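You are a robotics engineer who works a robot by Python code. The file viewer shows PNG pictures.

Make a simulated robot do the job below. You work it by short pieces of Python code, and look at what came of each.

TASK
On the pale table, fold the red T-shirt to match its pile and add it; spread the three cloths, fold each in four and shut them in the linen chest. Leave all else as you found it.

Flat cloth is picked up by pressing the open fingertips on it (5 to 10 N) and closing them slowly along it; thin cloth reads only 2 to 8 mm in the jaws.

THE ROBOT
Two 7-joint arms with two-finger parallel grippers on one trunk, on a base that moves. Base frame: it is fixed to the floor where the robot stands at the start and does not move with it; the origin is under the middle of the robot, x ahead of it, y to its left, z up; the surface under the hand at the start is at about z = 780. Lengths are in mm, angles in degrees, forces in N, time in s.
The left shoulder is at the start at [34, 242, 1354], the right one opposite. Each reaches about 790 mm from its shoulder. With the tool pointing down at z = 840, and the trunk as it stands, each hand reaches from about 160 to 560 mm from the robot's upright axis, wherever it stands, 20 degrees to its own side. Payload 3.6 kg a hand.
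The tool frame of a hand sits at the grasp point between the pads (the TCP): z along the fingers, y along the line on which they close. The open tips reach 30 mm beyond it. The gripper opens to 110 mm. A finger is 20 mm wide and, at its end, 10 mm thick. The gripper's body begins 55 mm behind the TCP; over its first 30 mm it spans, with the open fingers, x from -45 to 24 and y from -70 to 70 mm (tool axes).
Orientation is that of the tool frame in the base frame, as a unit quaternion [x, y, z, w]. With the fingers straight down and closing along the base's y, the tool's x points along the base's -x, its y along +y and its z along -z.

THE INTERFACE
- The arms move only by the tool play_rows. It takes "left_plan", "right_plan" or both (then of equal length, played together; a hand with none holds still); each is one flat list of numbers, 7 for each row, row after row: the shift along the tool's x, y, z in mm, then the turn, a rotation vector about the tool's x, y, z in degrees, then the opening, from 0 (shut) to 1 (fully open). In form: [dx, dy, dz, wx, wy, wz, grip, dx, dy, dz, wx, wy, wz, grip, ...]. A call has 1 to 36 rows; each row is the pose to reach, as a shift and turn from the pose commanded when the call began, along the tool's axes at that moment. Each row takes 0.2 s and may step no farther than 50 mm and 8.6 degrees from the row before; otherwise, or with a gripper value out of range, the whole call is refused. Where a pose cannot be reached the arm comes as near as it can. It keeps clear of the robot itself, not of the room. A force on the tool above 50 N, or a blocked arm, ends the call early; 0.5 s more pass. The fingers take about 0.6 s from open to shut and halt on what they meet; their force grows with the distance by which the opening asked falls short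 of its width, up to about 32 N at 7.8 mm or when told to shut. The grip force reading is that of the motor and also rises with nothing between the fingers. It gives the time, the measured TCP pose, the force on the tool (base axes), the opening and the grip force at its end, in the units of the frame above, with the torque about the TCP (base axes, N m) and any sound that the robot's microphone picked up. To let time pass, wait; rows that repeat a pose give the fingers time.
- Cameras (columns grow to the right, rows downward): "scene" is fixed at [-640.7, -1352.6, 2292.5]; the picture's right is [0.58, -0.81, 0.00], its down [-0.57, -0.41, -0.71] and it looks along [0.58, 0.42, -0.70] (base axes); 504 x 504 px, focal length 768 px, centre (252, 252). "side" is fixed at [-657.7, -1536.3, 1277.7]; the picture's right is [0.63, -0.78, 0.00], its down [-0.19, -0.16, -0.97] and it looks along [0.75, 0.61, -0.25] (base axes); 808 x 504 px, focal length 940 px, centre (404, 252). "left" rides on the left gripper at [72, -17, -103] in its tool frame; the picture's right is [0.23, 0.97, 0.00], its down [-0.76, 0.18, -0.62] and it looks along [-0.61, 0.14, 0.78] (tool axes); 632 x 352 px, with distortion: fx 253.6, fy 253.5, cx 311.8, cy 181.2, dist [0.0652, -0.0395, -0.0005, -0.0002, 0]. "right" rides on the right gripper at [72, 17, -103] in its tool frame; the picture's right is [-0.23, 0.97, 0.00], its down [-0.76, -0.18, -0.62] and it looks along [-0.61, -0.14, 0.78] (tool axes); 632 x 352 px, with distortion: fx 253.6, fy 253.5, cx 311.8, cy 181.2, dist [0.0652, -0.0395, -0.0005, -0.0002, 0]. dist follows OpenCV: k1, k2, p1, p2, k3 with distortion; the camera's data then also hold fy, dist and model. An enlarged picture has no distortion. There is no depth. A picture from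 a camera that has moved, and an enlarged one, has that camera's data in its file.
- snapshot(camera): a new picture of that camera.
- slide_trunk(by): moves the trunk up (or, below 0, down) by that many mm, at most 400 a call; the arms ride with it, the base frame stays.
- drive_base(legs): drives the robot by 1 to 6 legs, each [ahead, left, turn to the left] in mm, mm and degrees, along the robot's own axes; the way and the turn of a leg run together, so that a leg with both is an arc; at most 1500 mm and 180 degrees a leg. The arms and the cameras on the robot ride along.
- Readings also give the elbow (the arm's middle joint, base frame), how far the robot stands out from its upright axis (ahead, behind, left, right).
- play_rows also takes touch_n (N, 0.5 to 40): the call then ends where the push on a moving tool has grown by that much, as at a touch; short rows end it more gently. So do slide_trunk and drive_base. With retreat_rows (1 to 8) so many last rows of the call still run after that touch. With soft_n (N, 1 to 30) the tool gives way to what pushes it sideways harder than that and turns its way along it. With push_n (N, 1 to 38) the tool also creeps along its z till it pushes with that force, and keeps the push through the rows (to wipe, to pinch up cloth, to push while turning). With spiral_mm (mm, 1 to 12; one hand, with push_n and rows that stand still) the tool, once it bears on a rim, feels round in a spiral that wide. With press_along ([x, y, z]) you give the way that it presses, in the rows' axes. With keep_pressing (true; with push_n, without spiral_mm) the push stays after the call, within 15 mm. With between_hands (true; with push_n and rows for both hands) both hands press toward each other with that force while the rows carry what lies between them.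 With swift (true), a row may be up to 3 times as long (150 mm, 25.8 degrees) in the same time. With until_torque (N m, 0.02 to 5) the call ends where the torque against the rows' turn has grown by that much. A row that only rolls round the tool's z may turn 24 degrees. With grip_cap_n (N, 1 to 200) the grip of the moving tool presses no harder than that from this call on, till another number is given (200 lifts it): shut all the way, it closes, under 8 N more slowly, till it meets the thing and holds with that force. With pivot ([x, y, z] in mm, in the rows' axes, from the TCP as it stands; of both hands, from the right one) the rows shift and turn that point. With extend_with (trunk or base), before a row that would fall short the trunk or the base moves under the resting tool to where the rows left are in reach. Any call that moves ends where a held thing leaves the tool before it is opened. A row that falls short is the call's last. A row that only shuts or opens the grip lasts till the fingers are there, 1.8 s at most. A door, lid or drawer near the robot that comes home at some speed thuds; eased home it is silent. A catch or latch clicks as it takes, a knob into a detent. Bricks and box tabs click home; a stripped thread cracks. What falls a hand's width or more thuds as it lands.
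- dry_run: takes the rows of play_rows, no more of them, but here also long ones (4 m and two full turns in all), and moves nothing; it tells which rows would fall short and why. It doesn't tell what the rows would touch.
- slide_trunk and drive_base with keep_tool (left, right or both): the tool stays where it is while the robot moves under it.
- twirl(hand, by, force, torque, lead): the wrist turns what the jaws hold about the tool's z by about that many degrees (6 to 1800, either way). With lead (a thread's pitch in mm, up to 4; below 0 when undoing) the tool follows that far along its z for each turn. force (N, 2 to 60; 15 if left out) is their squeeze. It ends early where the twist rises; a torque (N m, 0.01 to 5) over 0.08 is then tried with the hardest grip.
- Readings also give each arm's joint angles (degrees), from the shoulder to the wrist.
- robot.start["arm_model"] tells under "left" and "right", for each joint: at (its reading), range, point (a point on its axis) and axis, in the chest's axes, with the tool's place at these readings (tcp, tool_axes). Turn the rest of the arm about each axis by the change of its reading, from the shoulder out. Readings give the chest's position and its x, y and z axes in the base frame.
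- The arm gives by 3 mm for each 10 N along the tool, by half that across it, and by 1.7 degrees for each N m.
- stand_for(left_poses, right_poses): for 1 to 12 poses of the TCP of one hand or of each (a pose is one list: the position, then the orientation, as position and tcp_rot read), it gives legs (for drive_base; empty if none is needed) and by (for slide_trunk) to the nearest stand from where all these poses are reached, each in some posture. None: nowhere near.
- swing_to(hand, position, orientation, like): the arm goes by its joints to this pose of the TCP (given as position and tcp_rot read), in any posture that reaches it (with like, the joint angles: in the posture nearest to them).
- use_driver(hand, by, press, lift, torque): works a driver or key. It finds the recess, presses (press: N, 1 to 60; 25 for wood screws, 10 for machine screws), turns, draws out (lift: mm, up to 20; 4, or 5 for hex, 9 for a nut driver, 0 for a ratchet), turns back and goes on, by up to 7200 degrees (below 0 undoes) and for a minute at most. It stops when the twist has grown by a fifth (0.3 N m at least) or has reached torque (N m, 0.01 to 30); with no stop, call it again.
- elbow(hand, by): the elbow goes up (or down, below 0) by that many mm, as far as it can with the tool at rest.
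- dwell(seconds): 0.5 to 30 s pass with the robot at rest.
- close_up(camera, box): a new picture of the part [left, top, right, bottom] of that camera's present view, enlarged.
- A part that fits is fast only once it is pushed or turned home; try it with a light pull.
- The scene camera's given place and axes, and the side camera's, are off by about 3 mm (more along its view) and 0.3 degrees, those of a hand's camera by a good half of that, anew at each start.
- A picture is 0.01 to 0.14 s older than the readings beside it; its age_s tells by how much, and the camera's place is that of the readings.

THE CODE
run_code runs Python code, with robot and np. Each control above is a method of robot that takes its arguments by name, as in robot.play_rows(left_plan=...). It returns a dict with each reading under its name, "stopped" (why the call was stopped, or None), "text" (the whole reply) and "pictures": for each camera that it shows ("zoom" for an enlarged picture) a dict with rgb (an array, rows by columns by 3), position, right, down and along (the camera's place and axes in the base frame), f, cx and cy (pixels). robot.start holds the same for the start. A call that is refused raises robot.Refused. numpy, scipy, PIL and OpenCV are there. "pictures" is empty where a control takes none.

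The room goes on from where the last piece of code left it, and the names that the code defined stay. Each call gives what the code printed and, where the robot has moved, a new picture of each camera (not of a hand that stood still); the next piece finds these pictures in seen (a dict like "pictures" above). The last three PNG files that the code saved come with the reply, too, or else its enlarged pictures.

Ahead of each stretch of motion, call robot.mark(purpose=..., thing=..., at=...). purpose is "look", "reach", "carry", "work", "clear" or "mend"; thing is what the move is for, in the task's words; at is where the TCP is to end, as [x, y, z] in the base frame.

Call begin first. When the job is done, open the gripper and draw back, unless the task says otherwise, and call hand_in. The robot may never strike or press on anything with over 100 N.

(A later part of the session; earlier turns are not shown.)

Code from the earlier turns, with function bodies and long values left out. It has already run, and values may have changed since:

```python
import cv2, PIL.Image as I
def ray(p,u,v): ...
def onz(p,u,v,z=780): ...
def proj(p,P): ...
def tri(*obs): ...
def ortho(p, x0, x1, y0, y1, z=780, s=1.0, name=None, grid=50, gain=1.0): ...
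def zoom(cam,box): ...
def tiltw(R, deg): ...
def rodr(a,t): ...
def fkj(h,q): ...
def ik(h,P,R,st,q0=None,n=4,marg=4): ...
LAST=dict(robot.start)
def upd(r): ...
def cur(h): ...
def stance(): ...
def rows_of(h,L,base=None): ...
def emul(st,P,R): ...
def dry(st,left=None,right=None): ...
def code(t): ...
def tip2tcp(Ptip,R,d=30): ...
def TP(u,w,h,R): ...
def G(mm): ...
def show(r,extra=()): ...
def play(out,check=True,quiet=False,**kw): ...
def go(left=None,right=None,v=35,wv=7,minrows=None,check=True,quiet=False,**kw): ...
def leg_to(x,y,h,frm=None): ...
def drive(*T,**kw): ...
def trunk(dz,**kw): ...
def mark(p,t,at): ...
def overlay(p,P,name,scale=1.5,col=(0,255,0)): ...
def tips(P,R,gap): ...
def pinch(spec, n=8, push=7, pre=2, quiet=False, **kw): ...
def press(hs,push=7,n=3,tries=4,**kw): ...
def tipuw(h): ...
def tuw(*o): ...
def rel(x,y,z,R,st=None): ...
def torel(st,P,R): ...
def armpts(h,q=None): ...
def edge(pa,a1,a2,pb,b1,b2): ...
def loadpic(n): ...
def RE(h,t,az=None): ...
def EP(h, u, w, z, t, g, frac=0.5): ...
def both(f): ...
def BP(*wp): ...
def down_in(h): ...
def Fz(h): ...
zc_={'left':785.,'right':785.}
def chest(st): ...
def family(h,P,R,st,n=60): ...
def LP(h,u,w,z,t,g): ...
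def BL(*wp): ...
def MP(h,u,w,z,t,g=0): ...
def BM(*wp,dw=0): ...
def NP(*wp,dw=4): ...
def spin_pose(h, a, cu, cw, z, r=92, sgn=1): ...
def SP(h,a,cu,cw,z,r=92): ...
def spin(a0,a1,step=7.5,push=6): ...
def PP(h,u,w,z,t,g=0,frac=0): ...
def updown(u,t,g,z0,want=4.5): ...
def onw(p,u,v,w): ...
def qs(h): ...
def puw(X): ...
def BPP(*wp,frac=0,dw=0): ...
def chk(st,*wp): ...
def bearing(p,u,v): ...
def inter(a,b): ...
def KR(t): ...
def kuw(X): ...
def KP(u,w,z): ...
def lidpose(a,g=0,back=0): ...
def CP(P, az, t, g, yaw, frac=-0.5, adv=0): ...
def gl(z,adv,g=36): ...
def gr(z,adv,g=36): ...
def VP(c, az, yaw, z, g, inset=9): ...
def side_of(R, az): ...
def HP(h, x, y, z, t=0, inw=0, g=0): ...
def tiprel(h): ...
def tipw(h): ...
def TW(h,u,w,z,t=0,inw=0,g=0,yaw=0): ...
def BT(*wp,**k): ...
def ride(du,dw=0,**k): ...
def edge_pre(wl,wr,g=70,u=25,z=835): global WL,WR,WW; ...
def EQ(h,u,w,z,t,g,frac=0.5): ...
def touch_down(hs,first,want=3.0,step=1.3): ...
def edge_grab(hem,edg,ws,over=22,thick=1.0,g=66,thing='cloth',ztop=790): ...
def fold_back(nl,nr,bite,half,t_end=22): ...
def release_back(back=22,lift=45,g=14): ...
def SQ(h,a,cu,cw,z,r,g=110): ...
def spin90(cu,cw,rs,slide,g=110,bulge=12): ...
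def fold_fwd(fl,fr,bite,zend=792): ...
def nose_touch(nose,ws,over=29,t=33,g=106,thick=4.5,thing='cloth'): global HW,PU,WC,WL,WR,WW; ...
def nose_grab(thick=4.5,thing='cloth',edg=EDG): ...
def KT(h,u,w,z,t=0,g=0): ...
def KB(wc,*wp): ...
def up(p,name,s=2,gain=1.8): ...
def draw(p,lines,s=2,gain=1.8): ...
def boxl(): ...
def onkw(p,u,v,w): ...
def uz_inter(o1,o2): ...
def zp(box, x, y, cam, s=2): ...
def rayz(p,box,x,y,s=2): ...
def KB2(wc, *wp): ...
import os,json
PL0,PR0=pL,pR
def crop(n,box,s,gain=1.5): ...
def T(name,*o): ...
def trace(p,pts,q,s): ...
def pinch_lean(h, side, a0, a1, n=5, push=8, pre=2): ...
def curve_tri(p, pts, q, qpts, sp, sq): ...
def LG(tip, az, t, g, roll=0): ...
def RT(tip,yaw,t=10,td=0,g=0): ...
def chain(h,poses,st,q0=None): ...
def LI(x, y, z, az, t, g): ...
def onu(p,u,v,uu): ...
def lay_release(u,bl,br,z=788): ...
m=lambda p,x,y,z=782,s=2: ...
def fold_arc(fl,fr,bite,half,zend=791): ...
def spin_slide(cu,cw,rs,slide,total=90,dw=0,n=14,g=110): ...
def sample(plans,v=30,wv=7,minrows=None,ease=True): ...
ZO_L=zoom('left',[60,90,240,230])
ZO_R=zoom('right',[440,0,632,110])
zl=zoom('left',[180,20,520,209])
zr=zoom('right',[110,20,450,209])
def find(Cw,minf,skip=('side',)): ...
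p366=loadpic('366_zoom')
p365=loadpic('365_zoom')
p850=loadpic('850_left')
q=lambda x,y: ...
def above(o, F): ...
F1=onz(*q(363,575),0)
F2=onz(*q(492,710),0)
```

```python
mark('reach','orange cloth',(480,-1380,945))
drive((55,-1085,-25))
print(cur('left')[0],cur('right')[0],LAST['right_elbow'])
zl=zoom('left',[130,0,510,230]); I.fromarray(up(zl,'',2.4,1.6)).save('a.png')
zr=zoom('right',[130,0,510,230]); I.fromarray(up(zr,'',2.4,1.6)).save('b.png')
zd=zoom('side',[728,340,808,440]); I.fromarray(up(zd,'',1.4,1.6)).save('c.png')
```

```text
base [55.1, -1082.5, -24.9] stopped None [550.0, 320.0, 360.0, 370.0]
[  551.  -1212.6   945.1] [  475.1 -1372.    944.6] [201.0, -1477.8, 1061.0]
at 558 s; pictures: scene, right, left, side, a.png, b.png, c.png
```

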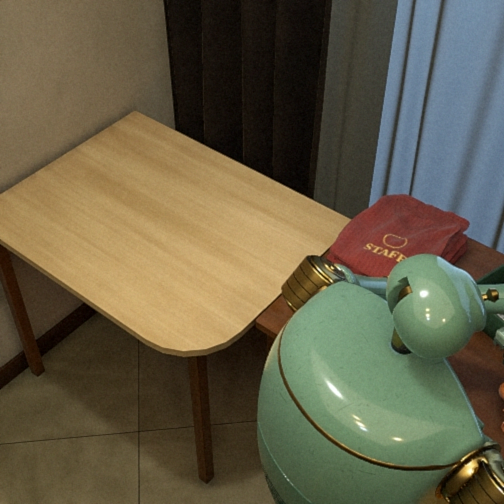

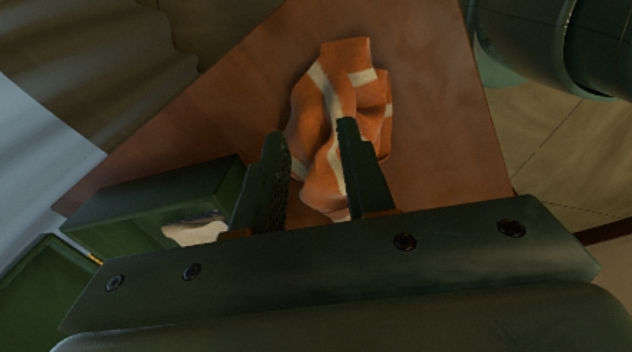

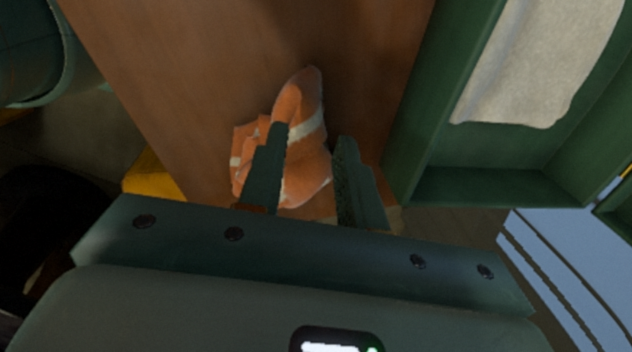

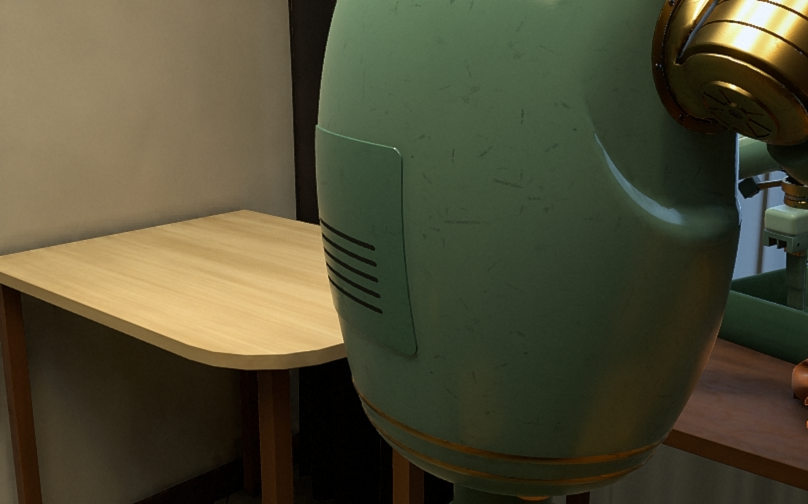

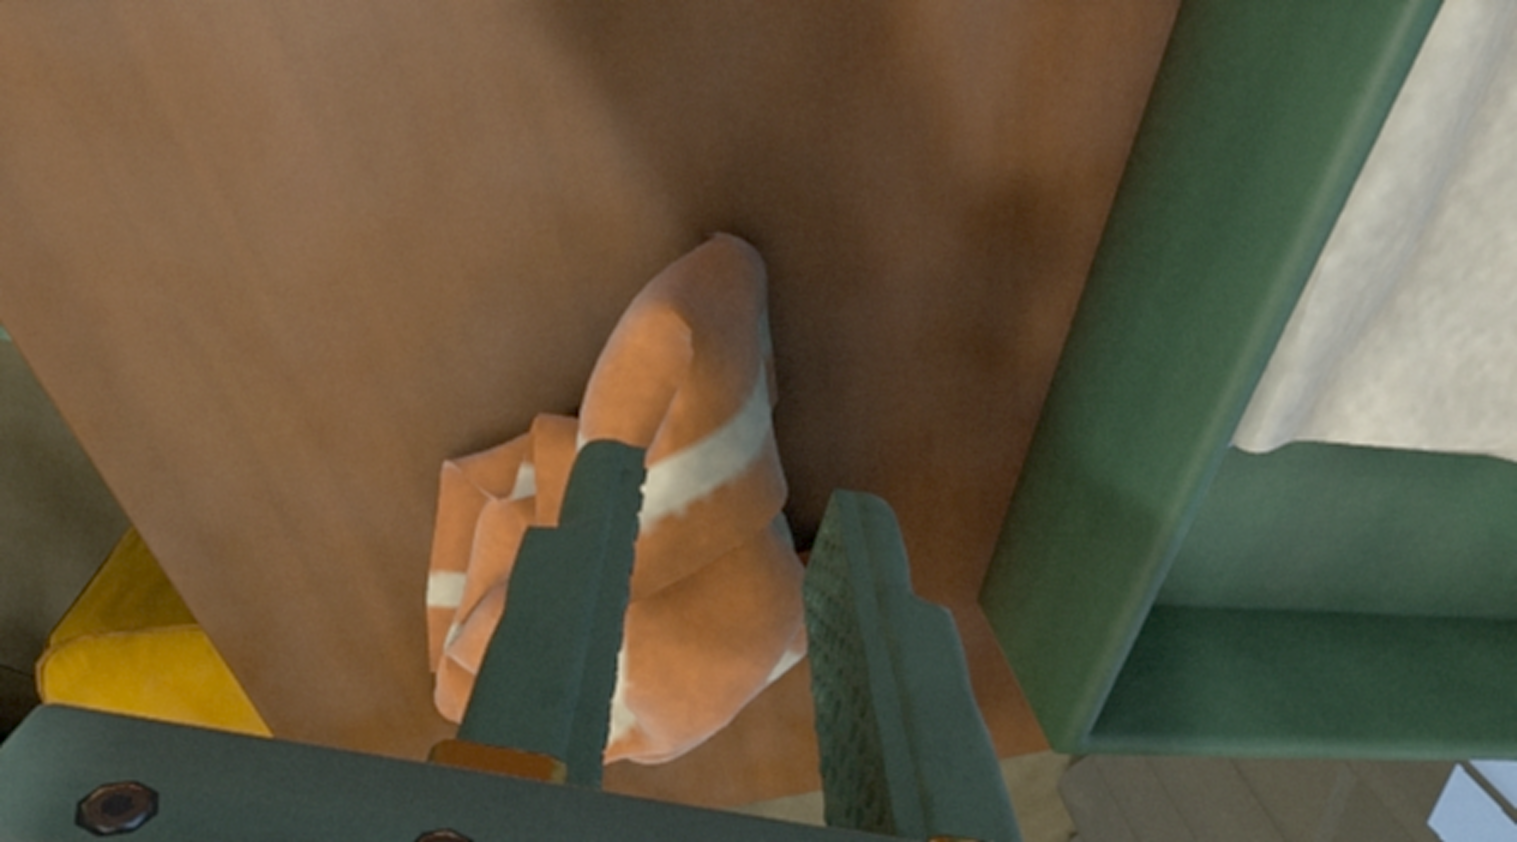

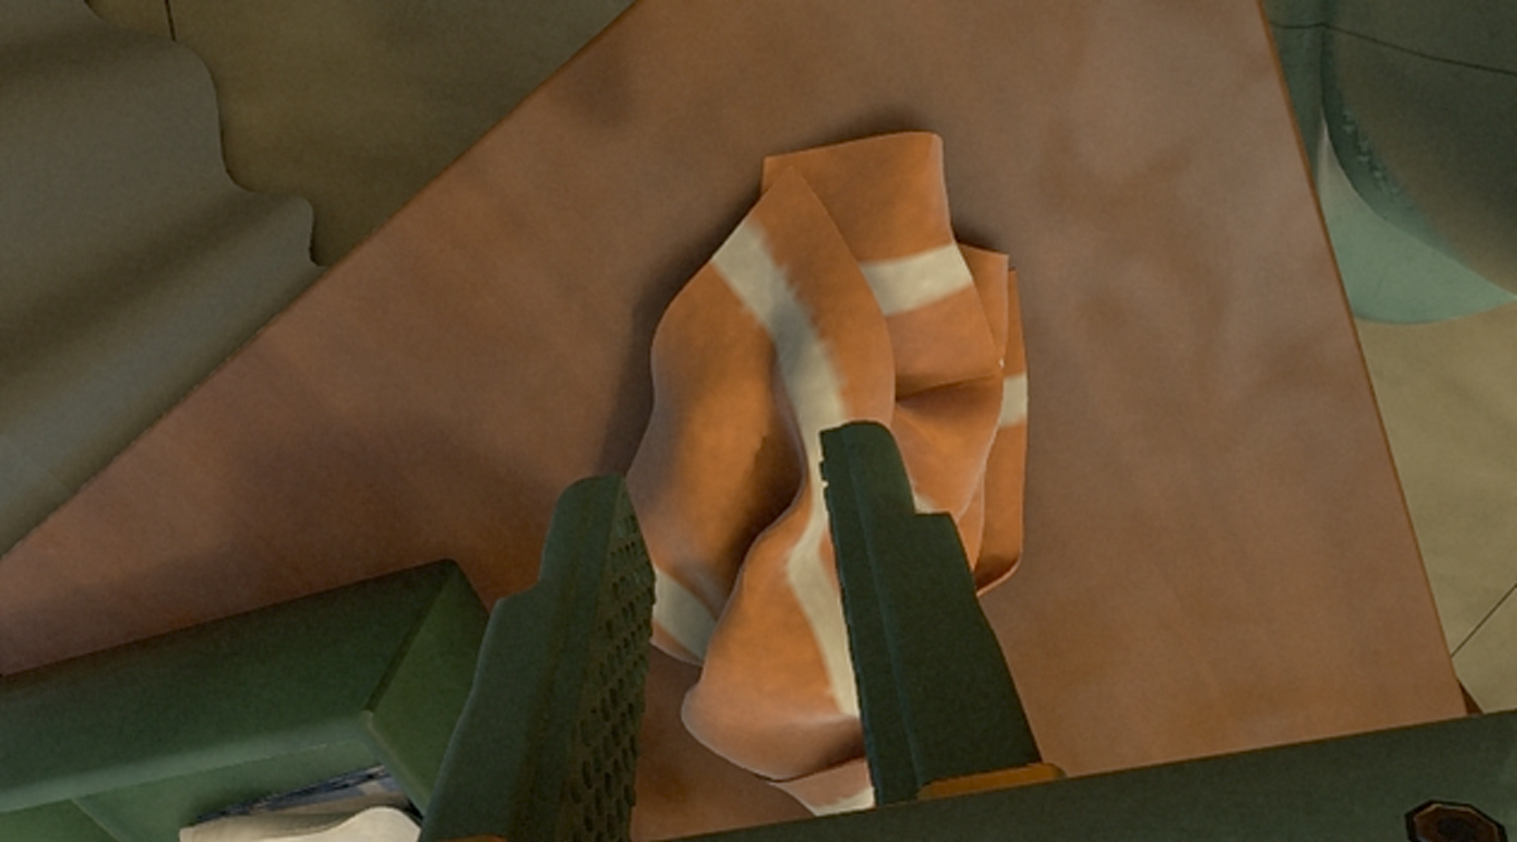

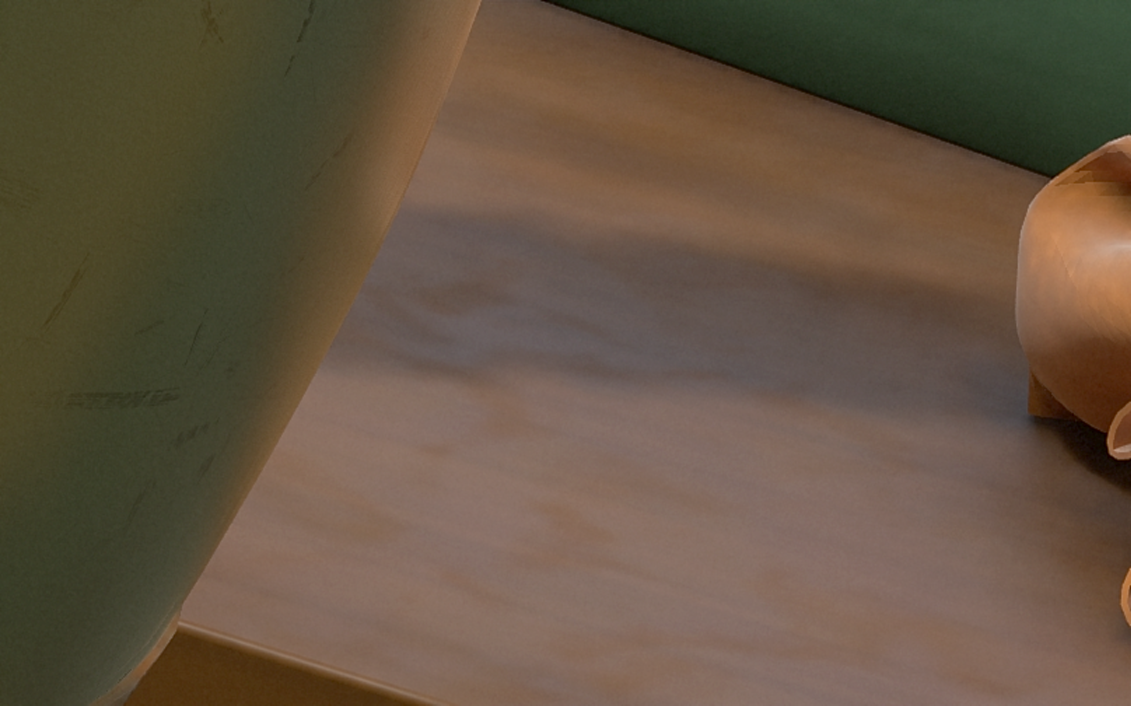

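```python
OL0,OR0=zl,zr
za=zoom('right',[270,25,420,135]); I.fromarray(up(za,'',2.5,1.9)).save('a.png')
zb=zoom('left',[215,55,355,215]); I.fromarray(up(zb,'',2.5,1.9)).save('b.png')
zc=zoom('right',[270,120,420,230]); I.fromarray(up(zc,'',2.5,1.9)).save('c.png')
```

```text
at 558 s; pictures: a.png, b.png, c.png
```

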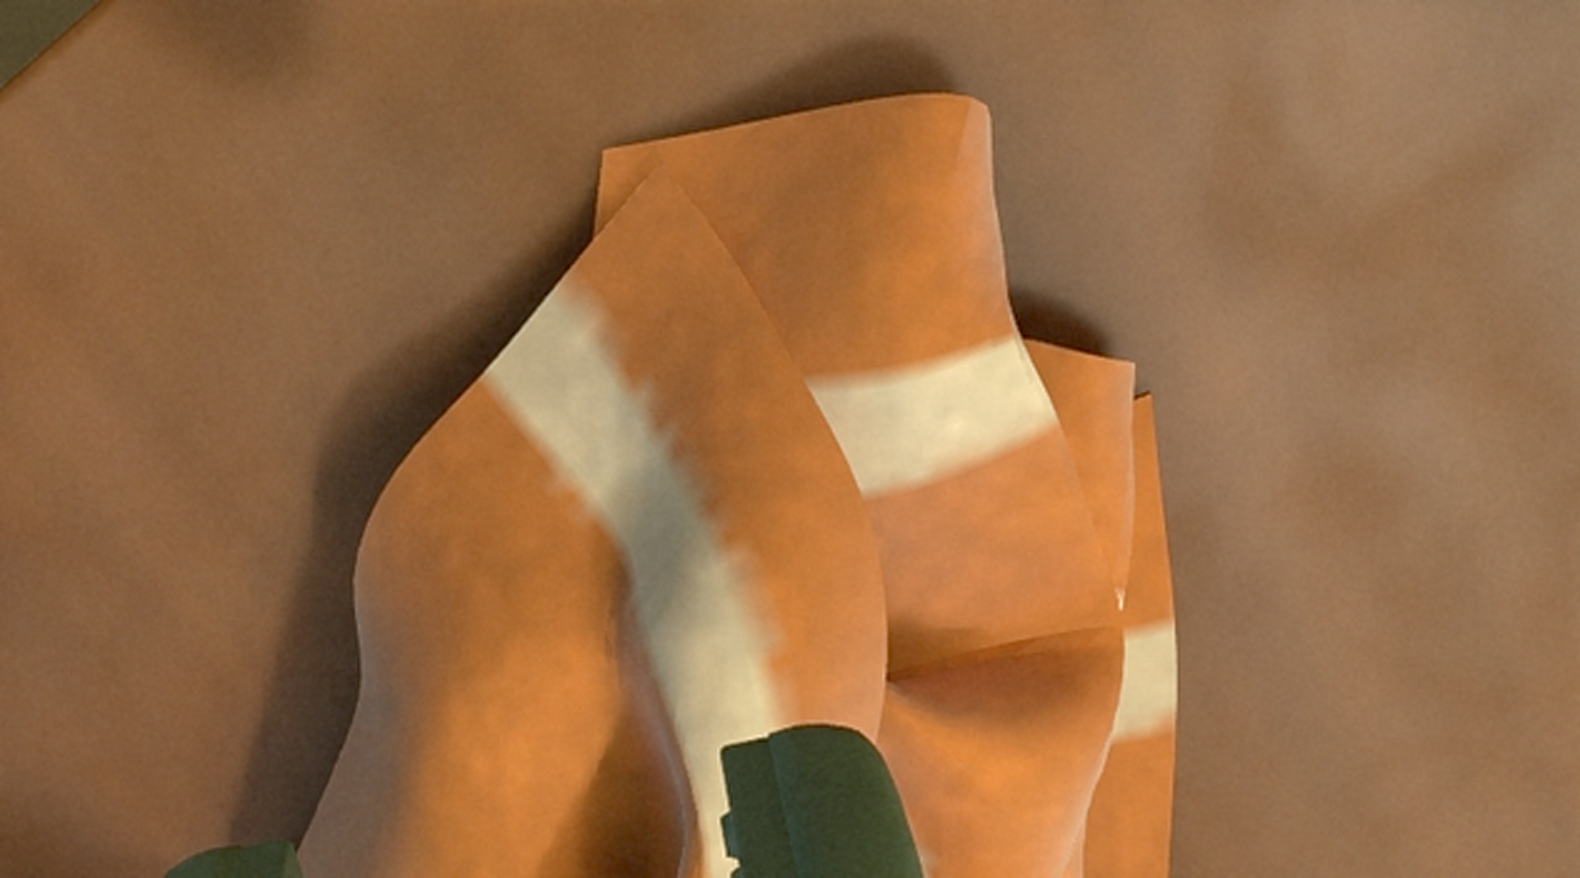

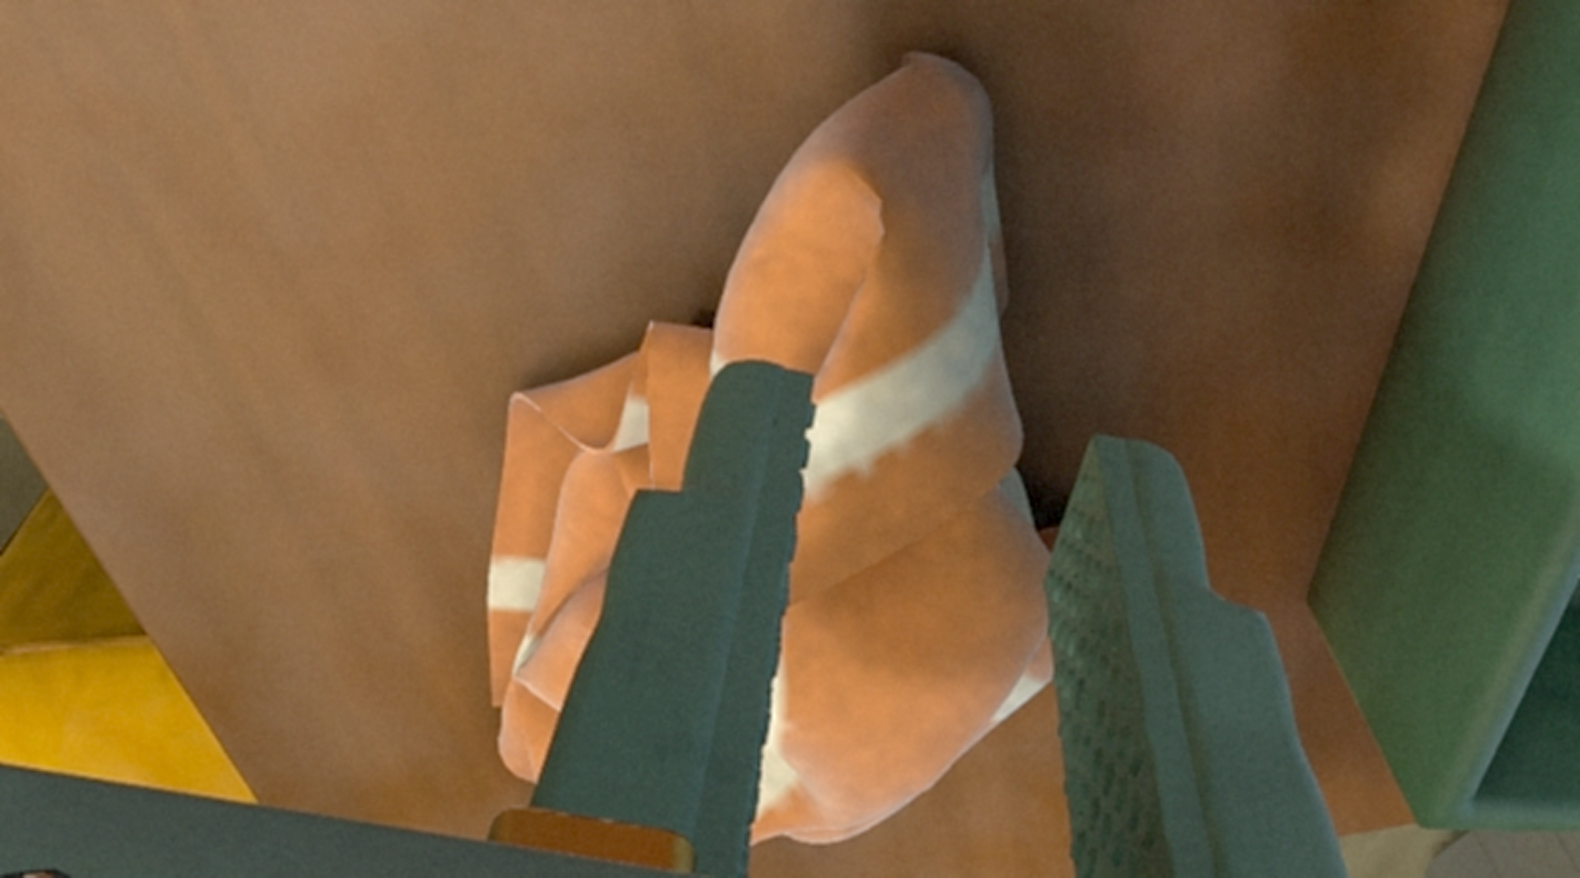

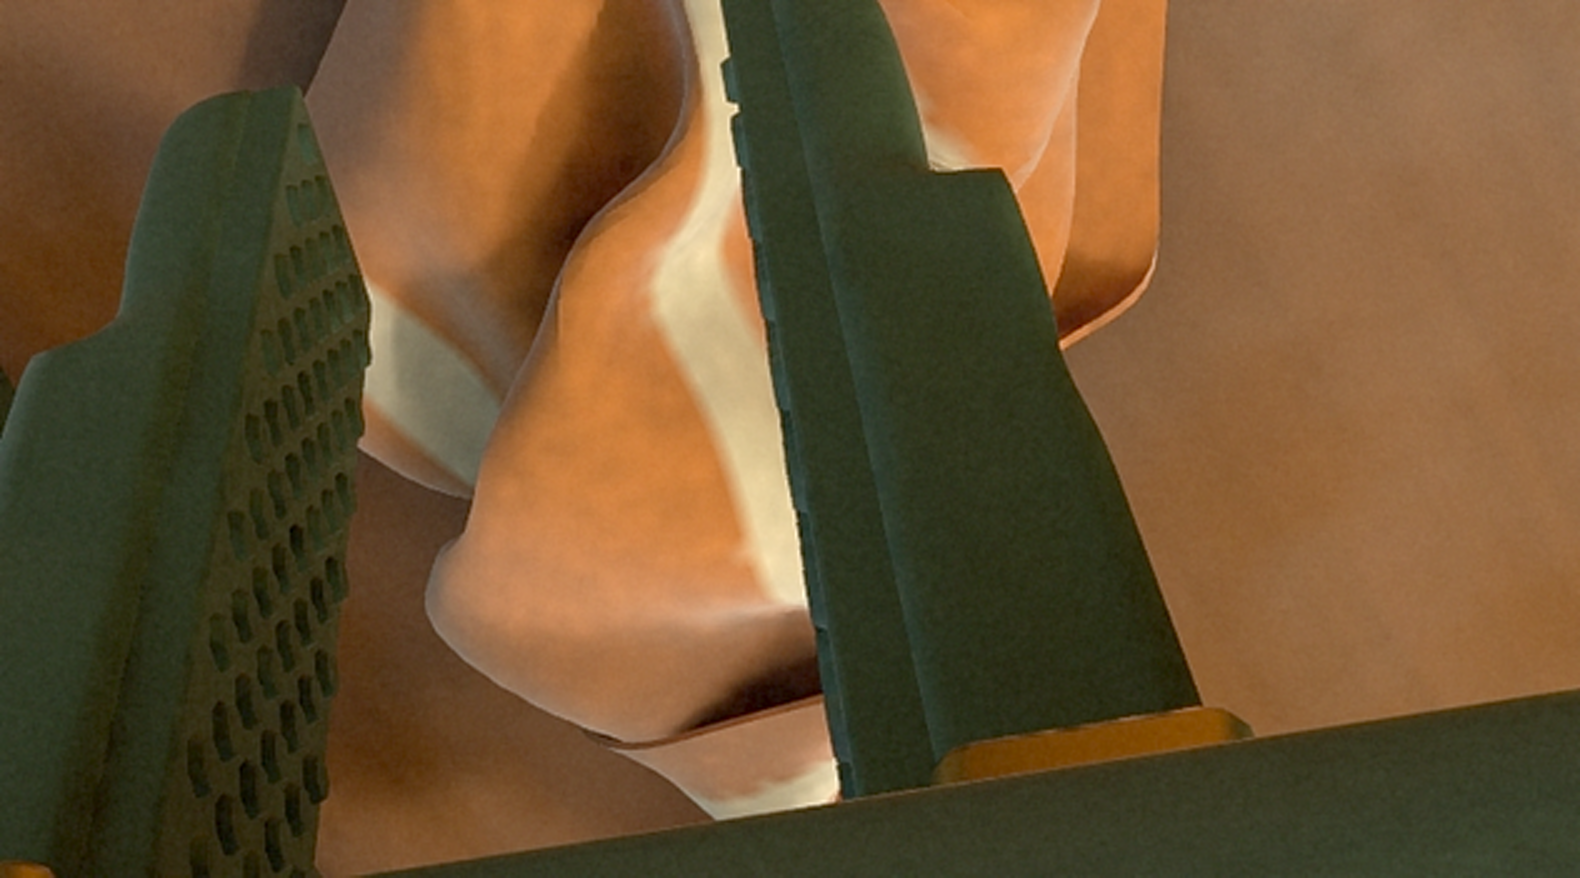

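```python
I.fromarray(up(ZO_L,'',3.2,1.9)[200:1100,550:1550]).save('a.png')
I.fromarray(np.vstack([crop('659_right',[15,0,245,100],5,1.8),crop('616_left',[25,105,255,190],5,1.8)])).save('b.png')
for g in find(np.array([530,-1230,800.]),0.9): print(g)
```

```text
('004_zoom', 1.65, [-658.0, -1536.0, 1278.0], [799.0, 418.0])
('1046_right', 1.0, [622.0, -1335.0, 1145.0], [527.0, 6.0])
('1047_zoom', 1.82, [720.0, -1046.0, 1144.0], [263.0, 142.0])
('1048_zoom', 2.72, [623.0, -1335.0, 1145.0], [242.0, 74.0])
('1063_right', 1.29, [659.0, -1346.0, 1046.0], [566.0, 22.0])
('1065_zoom', 1.57, [557.0, -1136.0, 1047.0], [253.0, 147.0])
('1066_zoom', 1.2, [420.0, -1427.0, 1045.0], [373.0, 294.0])
('1067_zoom', 3.95, [-658.0, -1536.0, 1278.0], [787.0, 297.0])
('1068_left', 1.01, [557.0, -1136.0, 1047.0], [279.0, 98.0])
('1070_zoom', 2.25, [557.0, -1136.0, 1047.0], [303.0, 93.0])
('1071_zoom', 2.48, [420.0, -1427.0, 1045.0], [353.0, 233.0])
('659_right', 1.03, [527.0, -1114.0, 1093.0], [192.0, 12.0])
('784_zoom', 1.46, [-658.0, -1536.0, 1278.0], [800.0, 502.0])
('785_right', 1.02, [626.0, -1334.0, 1138.0], [529.0, 7.0])
('816_right', 1.29, [658.0, -1347.0, 1046.0], [566.0, 22.0])
('833_right', 2.21, [488.0, -1132.0, 918.0], [84.0, 81.0])
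('838_right', 2.39, [490.0, -1137.0, 918.0], [47.0, 94.0])
('842_zoom', 1.36, [-658.0, -1536.0, 1278.0], [801.0, 467.0])
('848_zoom', 0.99, [-658.0, -1536.0, 1278.0], [803.0, 503.0])
at 558 s; pictures: a.png, b.png
```

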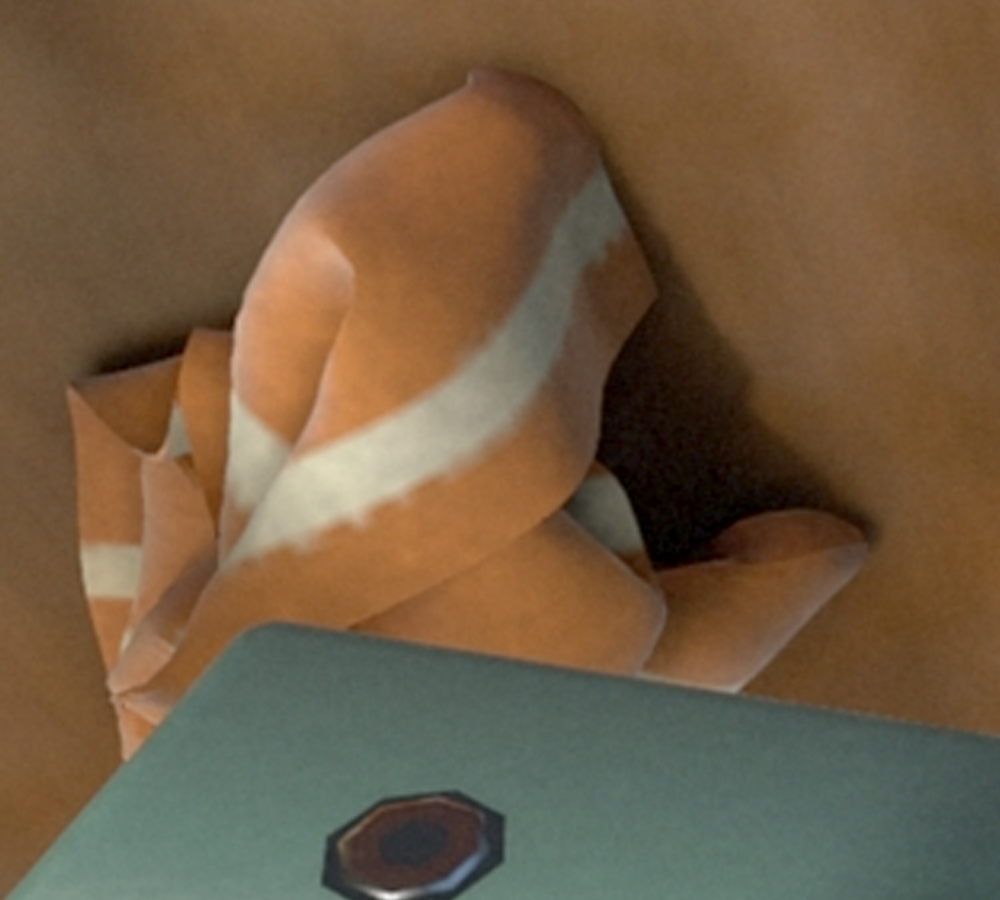

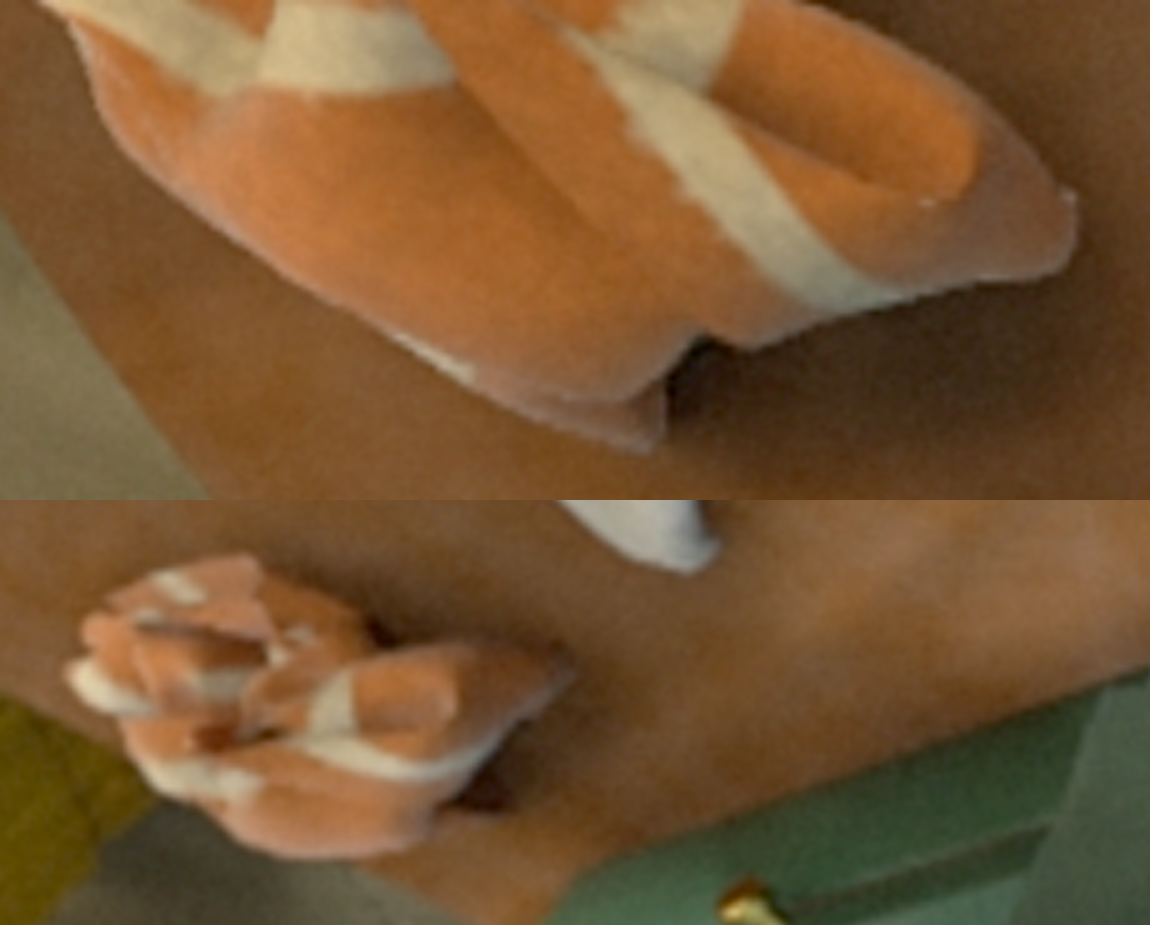

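```python
import inspect
from PIL import Image
for n,p in (('za',za),('zb',zb),('zc',zc)):
    print(n,p['rgb'].shape,np.round(p['position'],1),p['f'])
    Image.fromarray(up(p,'',2.5,1.5)).save(n+'.png')
for h in ('left','right'): print(cur(h)[0],cur(h)[1].as_matrix().round(2))
```

```text
za (351, 632, 3) [  420.  -1427.   1045.4] 827.6
zb (351, 632, 3) [  557.4 -1135.7  1046.8] 563.1
zc (351, 632, 3) [  420.  -1427.   1045.4] 812.6
[  551.  -1212.6   945.1] [[ 0.4  0.9  0.1]
 [ 0.9 -0.4 -0. ]
 [ 0.   0.1 -1. ]]
[  475.1 -1372.    944.6] [[-0.4 -0.9  0.1]
 [-0.9  0.4 -0. ]
 [-0.  -0.1 -1. ]]
at 558 s; pictures: za.png, zb.png, zc.png
```

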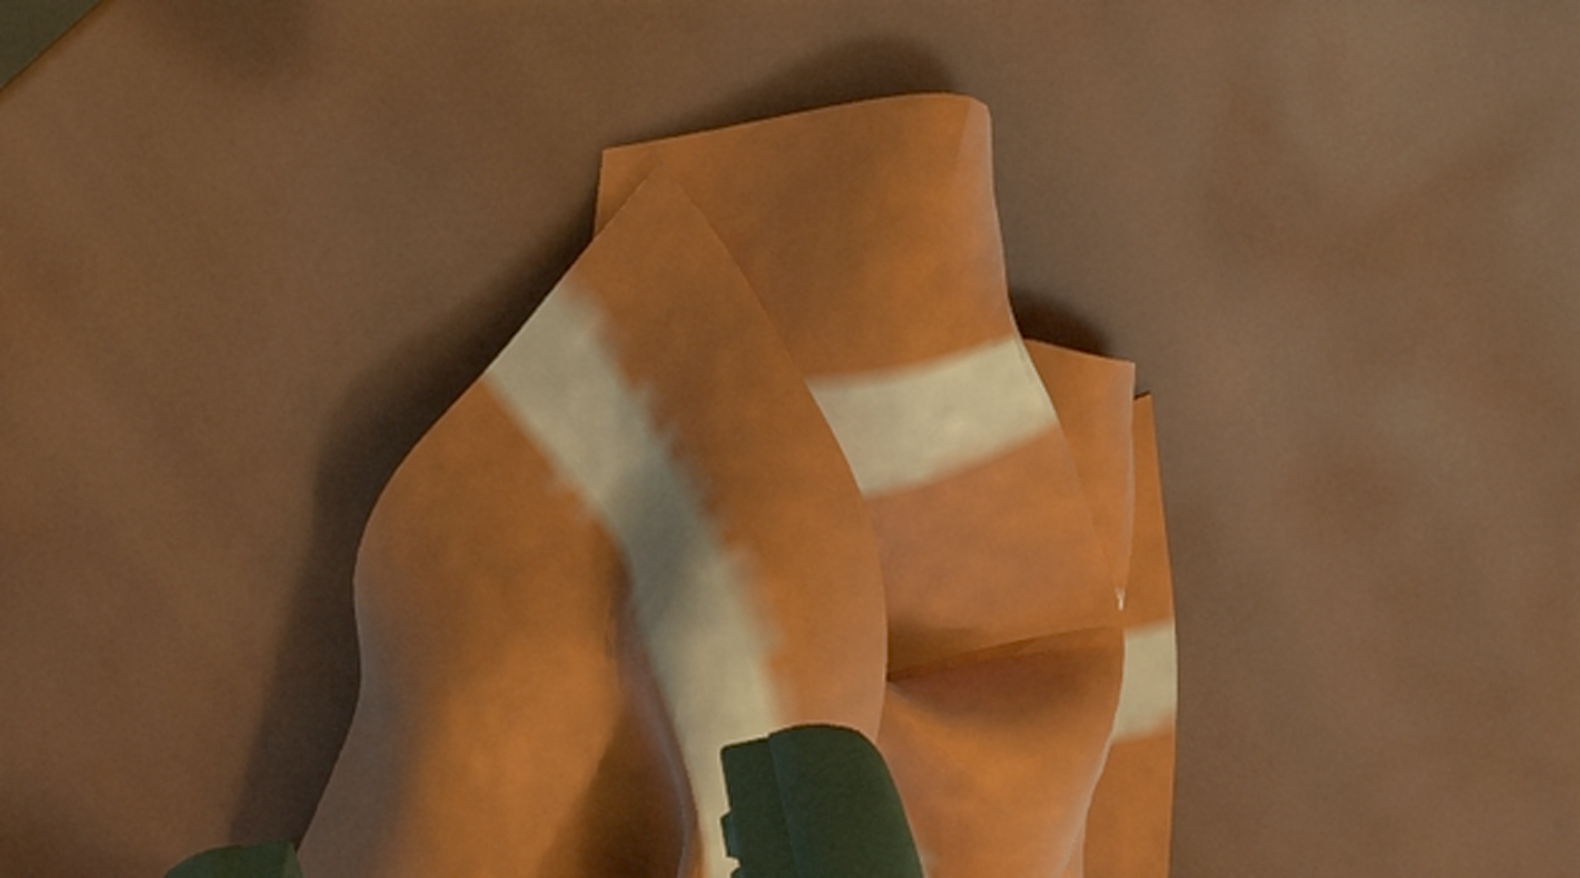

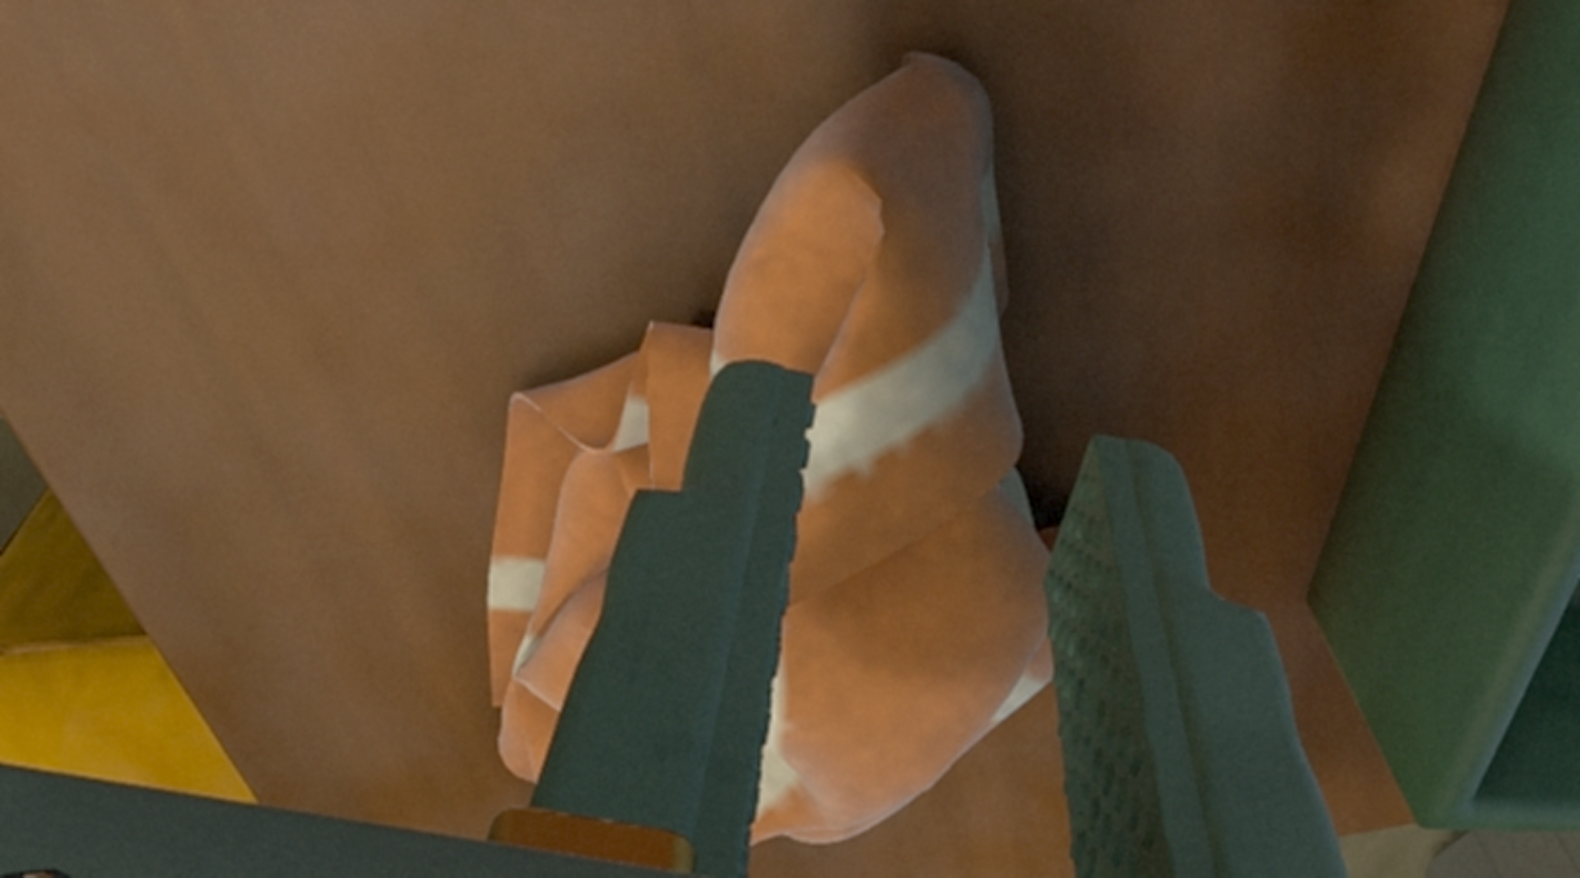

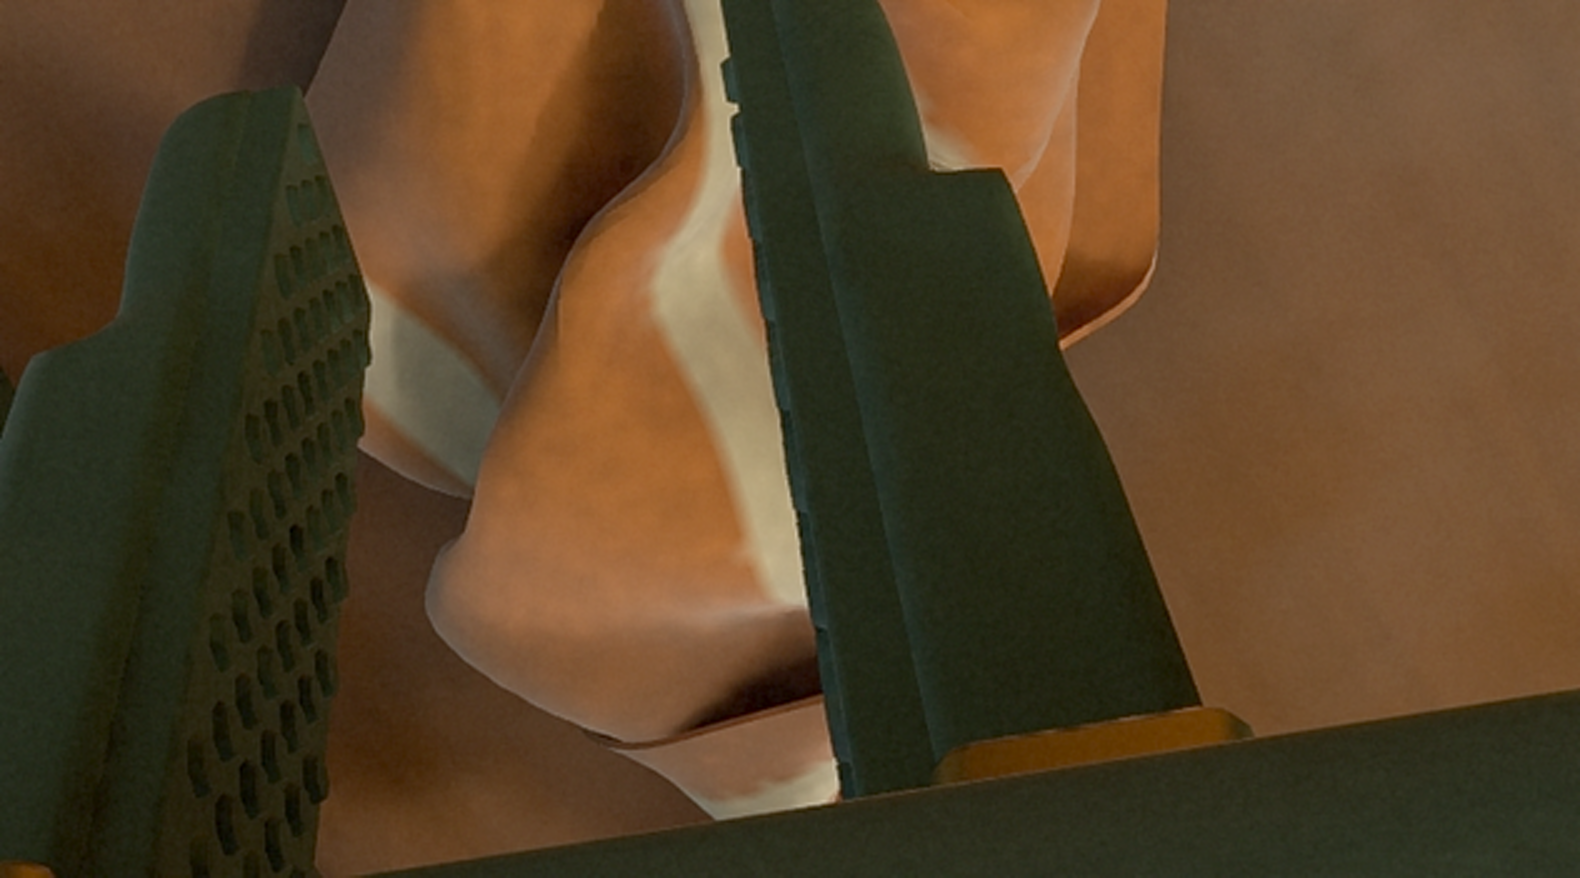

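```python
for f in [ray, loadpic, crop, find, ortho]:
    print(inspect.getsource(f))
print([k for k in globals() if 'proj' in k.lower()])
for n,(a,b) in dict(P=(655,170),Q=(605,150),R=(1152,395),S=(1135,363),T=(985,100)).items():
    print(n,[onz(za,a/2.5,b/2.5,z).round(0) for z in (783,800,820,840)])
```

```text
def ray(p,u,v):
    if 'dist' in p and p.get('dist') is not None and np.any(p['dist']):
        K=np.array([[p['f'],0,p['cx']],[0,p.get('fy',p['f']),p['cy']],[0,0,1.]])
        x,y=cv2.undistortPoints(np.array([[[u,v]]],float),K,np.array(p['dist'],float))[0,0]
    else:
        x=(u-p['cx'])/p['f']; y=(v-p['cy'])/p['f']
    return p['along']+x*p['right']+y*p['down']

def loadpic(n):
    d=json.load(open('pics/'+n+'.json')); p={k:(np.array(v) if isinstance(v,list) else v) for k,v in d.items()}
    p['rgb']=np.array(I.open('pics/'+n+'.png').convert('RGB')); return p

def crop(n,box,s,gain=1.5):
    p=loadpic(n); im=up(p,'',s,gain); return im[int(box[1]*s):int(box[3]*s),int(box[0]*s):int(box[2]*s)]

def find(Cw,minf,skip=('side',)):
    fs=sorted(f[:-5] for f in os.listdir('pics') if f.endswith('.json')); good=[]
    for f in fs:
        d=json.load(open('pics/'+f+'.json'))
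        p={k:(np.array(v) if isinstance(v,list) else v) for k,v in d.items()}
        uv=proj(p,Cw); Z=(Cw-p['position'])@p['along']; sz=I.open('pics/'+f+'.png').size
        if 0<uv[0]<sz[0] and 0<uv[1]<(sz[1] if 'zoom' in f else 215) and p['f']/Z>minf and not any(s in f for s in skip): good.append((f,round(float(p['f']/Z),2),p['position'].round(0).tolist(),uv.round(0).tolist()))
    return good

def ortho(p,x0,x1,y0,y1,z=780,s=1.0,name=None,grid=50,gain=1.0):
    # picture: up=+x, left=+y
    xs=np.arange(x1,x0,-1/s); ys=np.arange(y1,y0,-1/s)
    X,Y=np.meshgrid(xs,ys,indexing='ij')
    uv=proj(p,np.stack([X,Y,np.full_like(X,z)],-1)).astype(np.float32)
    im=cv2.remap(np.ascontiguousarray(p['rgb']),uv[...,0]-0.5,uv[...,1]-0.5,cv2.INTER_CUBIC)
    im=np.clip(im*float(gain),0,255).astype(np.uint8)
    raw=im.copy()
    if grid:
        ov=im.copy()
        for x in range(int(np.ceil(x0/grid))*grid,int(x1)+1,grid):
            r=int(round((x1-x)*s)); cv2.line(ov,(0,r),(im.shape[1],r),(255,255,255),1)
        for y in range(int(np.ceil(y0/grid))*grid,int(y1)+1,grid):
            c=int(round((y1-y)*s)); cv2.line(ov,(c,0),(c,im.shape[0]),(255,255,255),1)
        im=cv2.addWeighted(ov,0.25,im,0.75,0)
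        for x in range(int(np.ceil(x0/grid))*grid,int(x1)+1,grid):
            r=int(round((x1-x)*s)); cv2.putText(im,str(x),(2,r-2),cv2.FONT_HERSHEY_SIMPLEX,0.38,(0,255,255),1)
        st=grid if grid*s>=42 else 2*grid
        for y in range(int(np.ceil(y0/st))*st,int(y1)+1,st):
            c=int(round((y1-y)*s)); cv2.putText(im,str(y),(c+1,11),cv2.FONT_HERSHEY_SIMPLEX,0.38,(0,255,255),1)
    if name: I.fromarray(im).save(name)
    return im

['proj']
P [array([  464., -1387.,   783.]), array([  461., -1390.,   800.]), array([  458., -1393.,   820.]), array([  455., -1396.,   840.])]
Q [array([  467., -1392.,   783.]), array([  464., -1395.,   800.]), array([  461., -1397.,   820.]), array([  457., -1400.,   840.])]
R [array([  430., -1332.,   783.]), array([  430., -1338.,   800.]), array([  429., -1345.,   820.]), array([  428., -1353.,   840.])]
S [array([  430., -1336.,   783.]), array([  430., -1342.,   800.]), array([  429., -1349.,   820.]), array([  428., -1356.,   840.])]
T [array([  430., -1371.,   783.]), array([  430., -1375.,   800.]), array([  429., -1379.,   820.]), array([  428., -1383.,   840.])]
at 558 s; pictures: none, as the robot has not moved
```

```python
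def epi(im,p,s,rays,zs=(783,800,820,840,860),off=(0,0)):
    im=im.copy()
    cols=[(0,255,0),(0,255,255),(255,0,255),(255,255,0),(0,128,255)]
    for (n,(q,a,b)),c in zip(rays.items(),cols):
        for z in zs:
            uv=proj(p,onz(q,a,b,z))*s-np.array(off)
            cv2.circle(im,(int(uv[0]),int(uv[1])),2,c,-1)
        cv2.putText(im,n,(int(uv[0])+4,int(uv[1])),cv2.FONT_HERSHEY_SIMPLEX,0.5,c,1)
    return im
RY=dict(P=(za,655/2.5,170/2.5),Q=(za,605/2.5,150/2.5),R=(za,1152/2.5,395/2.5))
C=np.array([480,-1340,815.])
sp=robot.snapshot(camera='side')['pictures']['side']; cp=robot.snapshot(camera='scene')['pictures']['scene']
a=proj(sp,C); b=proj(cp,C); print(a,b)
zs_=zoom('side',[int(a[0]-67),int(a[1]-42),int(a[0]+67),int(a[1]+42)])
zc_=zoom('scene',[int(b[0]-42),int(b[1]-42),int(b[0]+42),int(b[1]+42)])
Image.fromarray(epi(up(zs_,'',2,1.5),zs_,2,RY)).save('a.png')
Image.fromarray(epi(up(zc_,'',2,1.5),zc_,2,RY)).save('b.png')
Image.fromarray(epi(up(zb,'',2.5,1.5),zb,2.5,RY)).save('c.png')
```

```text
[890.2 424.1] [544.7 439.8]
Traceback (most recent call last):
  File "code212", line 14, in <module>
    zs_=zoom('side',[int(a[0]-67),int(a[1]-42),int(a[0]+67),int(a[1]+42)])
  File "code2", line 55, in zoom
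    def zoom(cam,box): return robot.close_up(camera=cam,box=box)['pictures']['zoom']
                              ~~~~~~~~~~~~~~^^^^^^^^^^^^^^^^^^^^
Refused: 823 is not a number from 0 to 808
at 558 s; pictures: none, as the robot has not moved
```

```python
print(find(np.array([462,-1392,810.]),0.45))
Image.fromarray(epi(up(zb,'',2.5,1.5),zb,2.5,RY)).save('c.png')
for n,p in (('ZO_L',ZO_L),('ZO_R',ZO_R)):
    print(n,p['position'],p['f'],p['rgb'].shape)
    Image.fromarray(epi(up(p,'',2.5,1.5),p,2.5,RY)).save(n+'.png')
```

```text
[('1065_zoom', 1.12, [557.0, -1136.0, 1047.0], [231.0, 342.0]), ('1066_zoom', 1.84, [420.0, -1427.0, 1045.0], [324.0, 72.0]), ('1068_right', 1.18, [420.0, -1427.0, 1045.0], [325.0, 48.0]), ('1069_zoom', 3.86, [420.0, -1427.0, 1045.0], [253.0, 72.0]), ('366_zoom', 0.48, [333.0, -489.0, 1057.0], [203.0, 312.0]), ('616_left', 0.47, [575.0, -717.0, 1192.0], [43.0, 156.0]), ('620_left', 0.47, [575.0, -717.0, 1192.0], [43.0, 156.0])]
ZO_L [  720.1 -1045.6  1143.6] 642.4 (351, 632, 3)
ZO_R [  622.6 -1335.2  1144.7] 691.4 (351, 632, 3)
at 558 s; pictures: c.png, ZO_L.png, ZO_R.png
```

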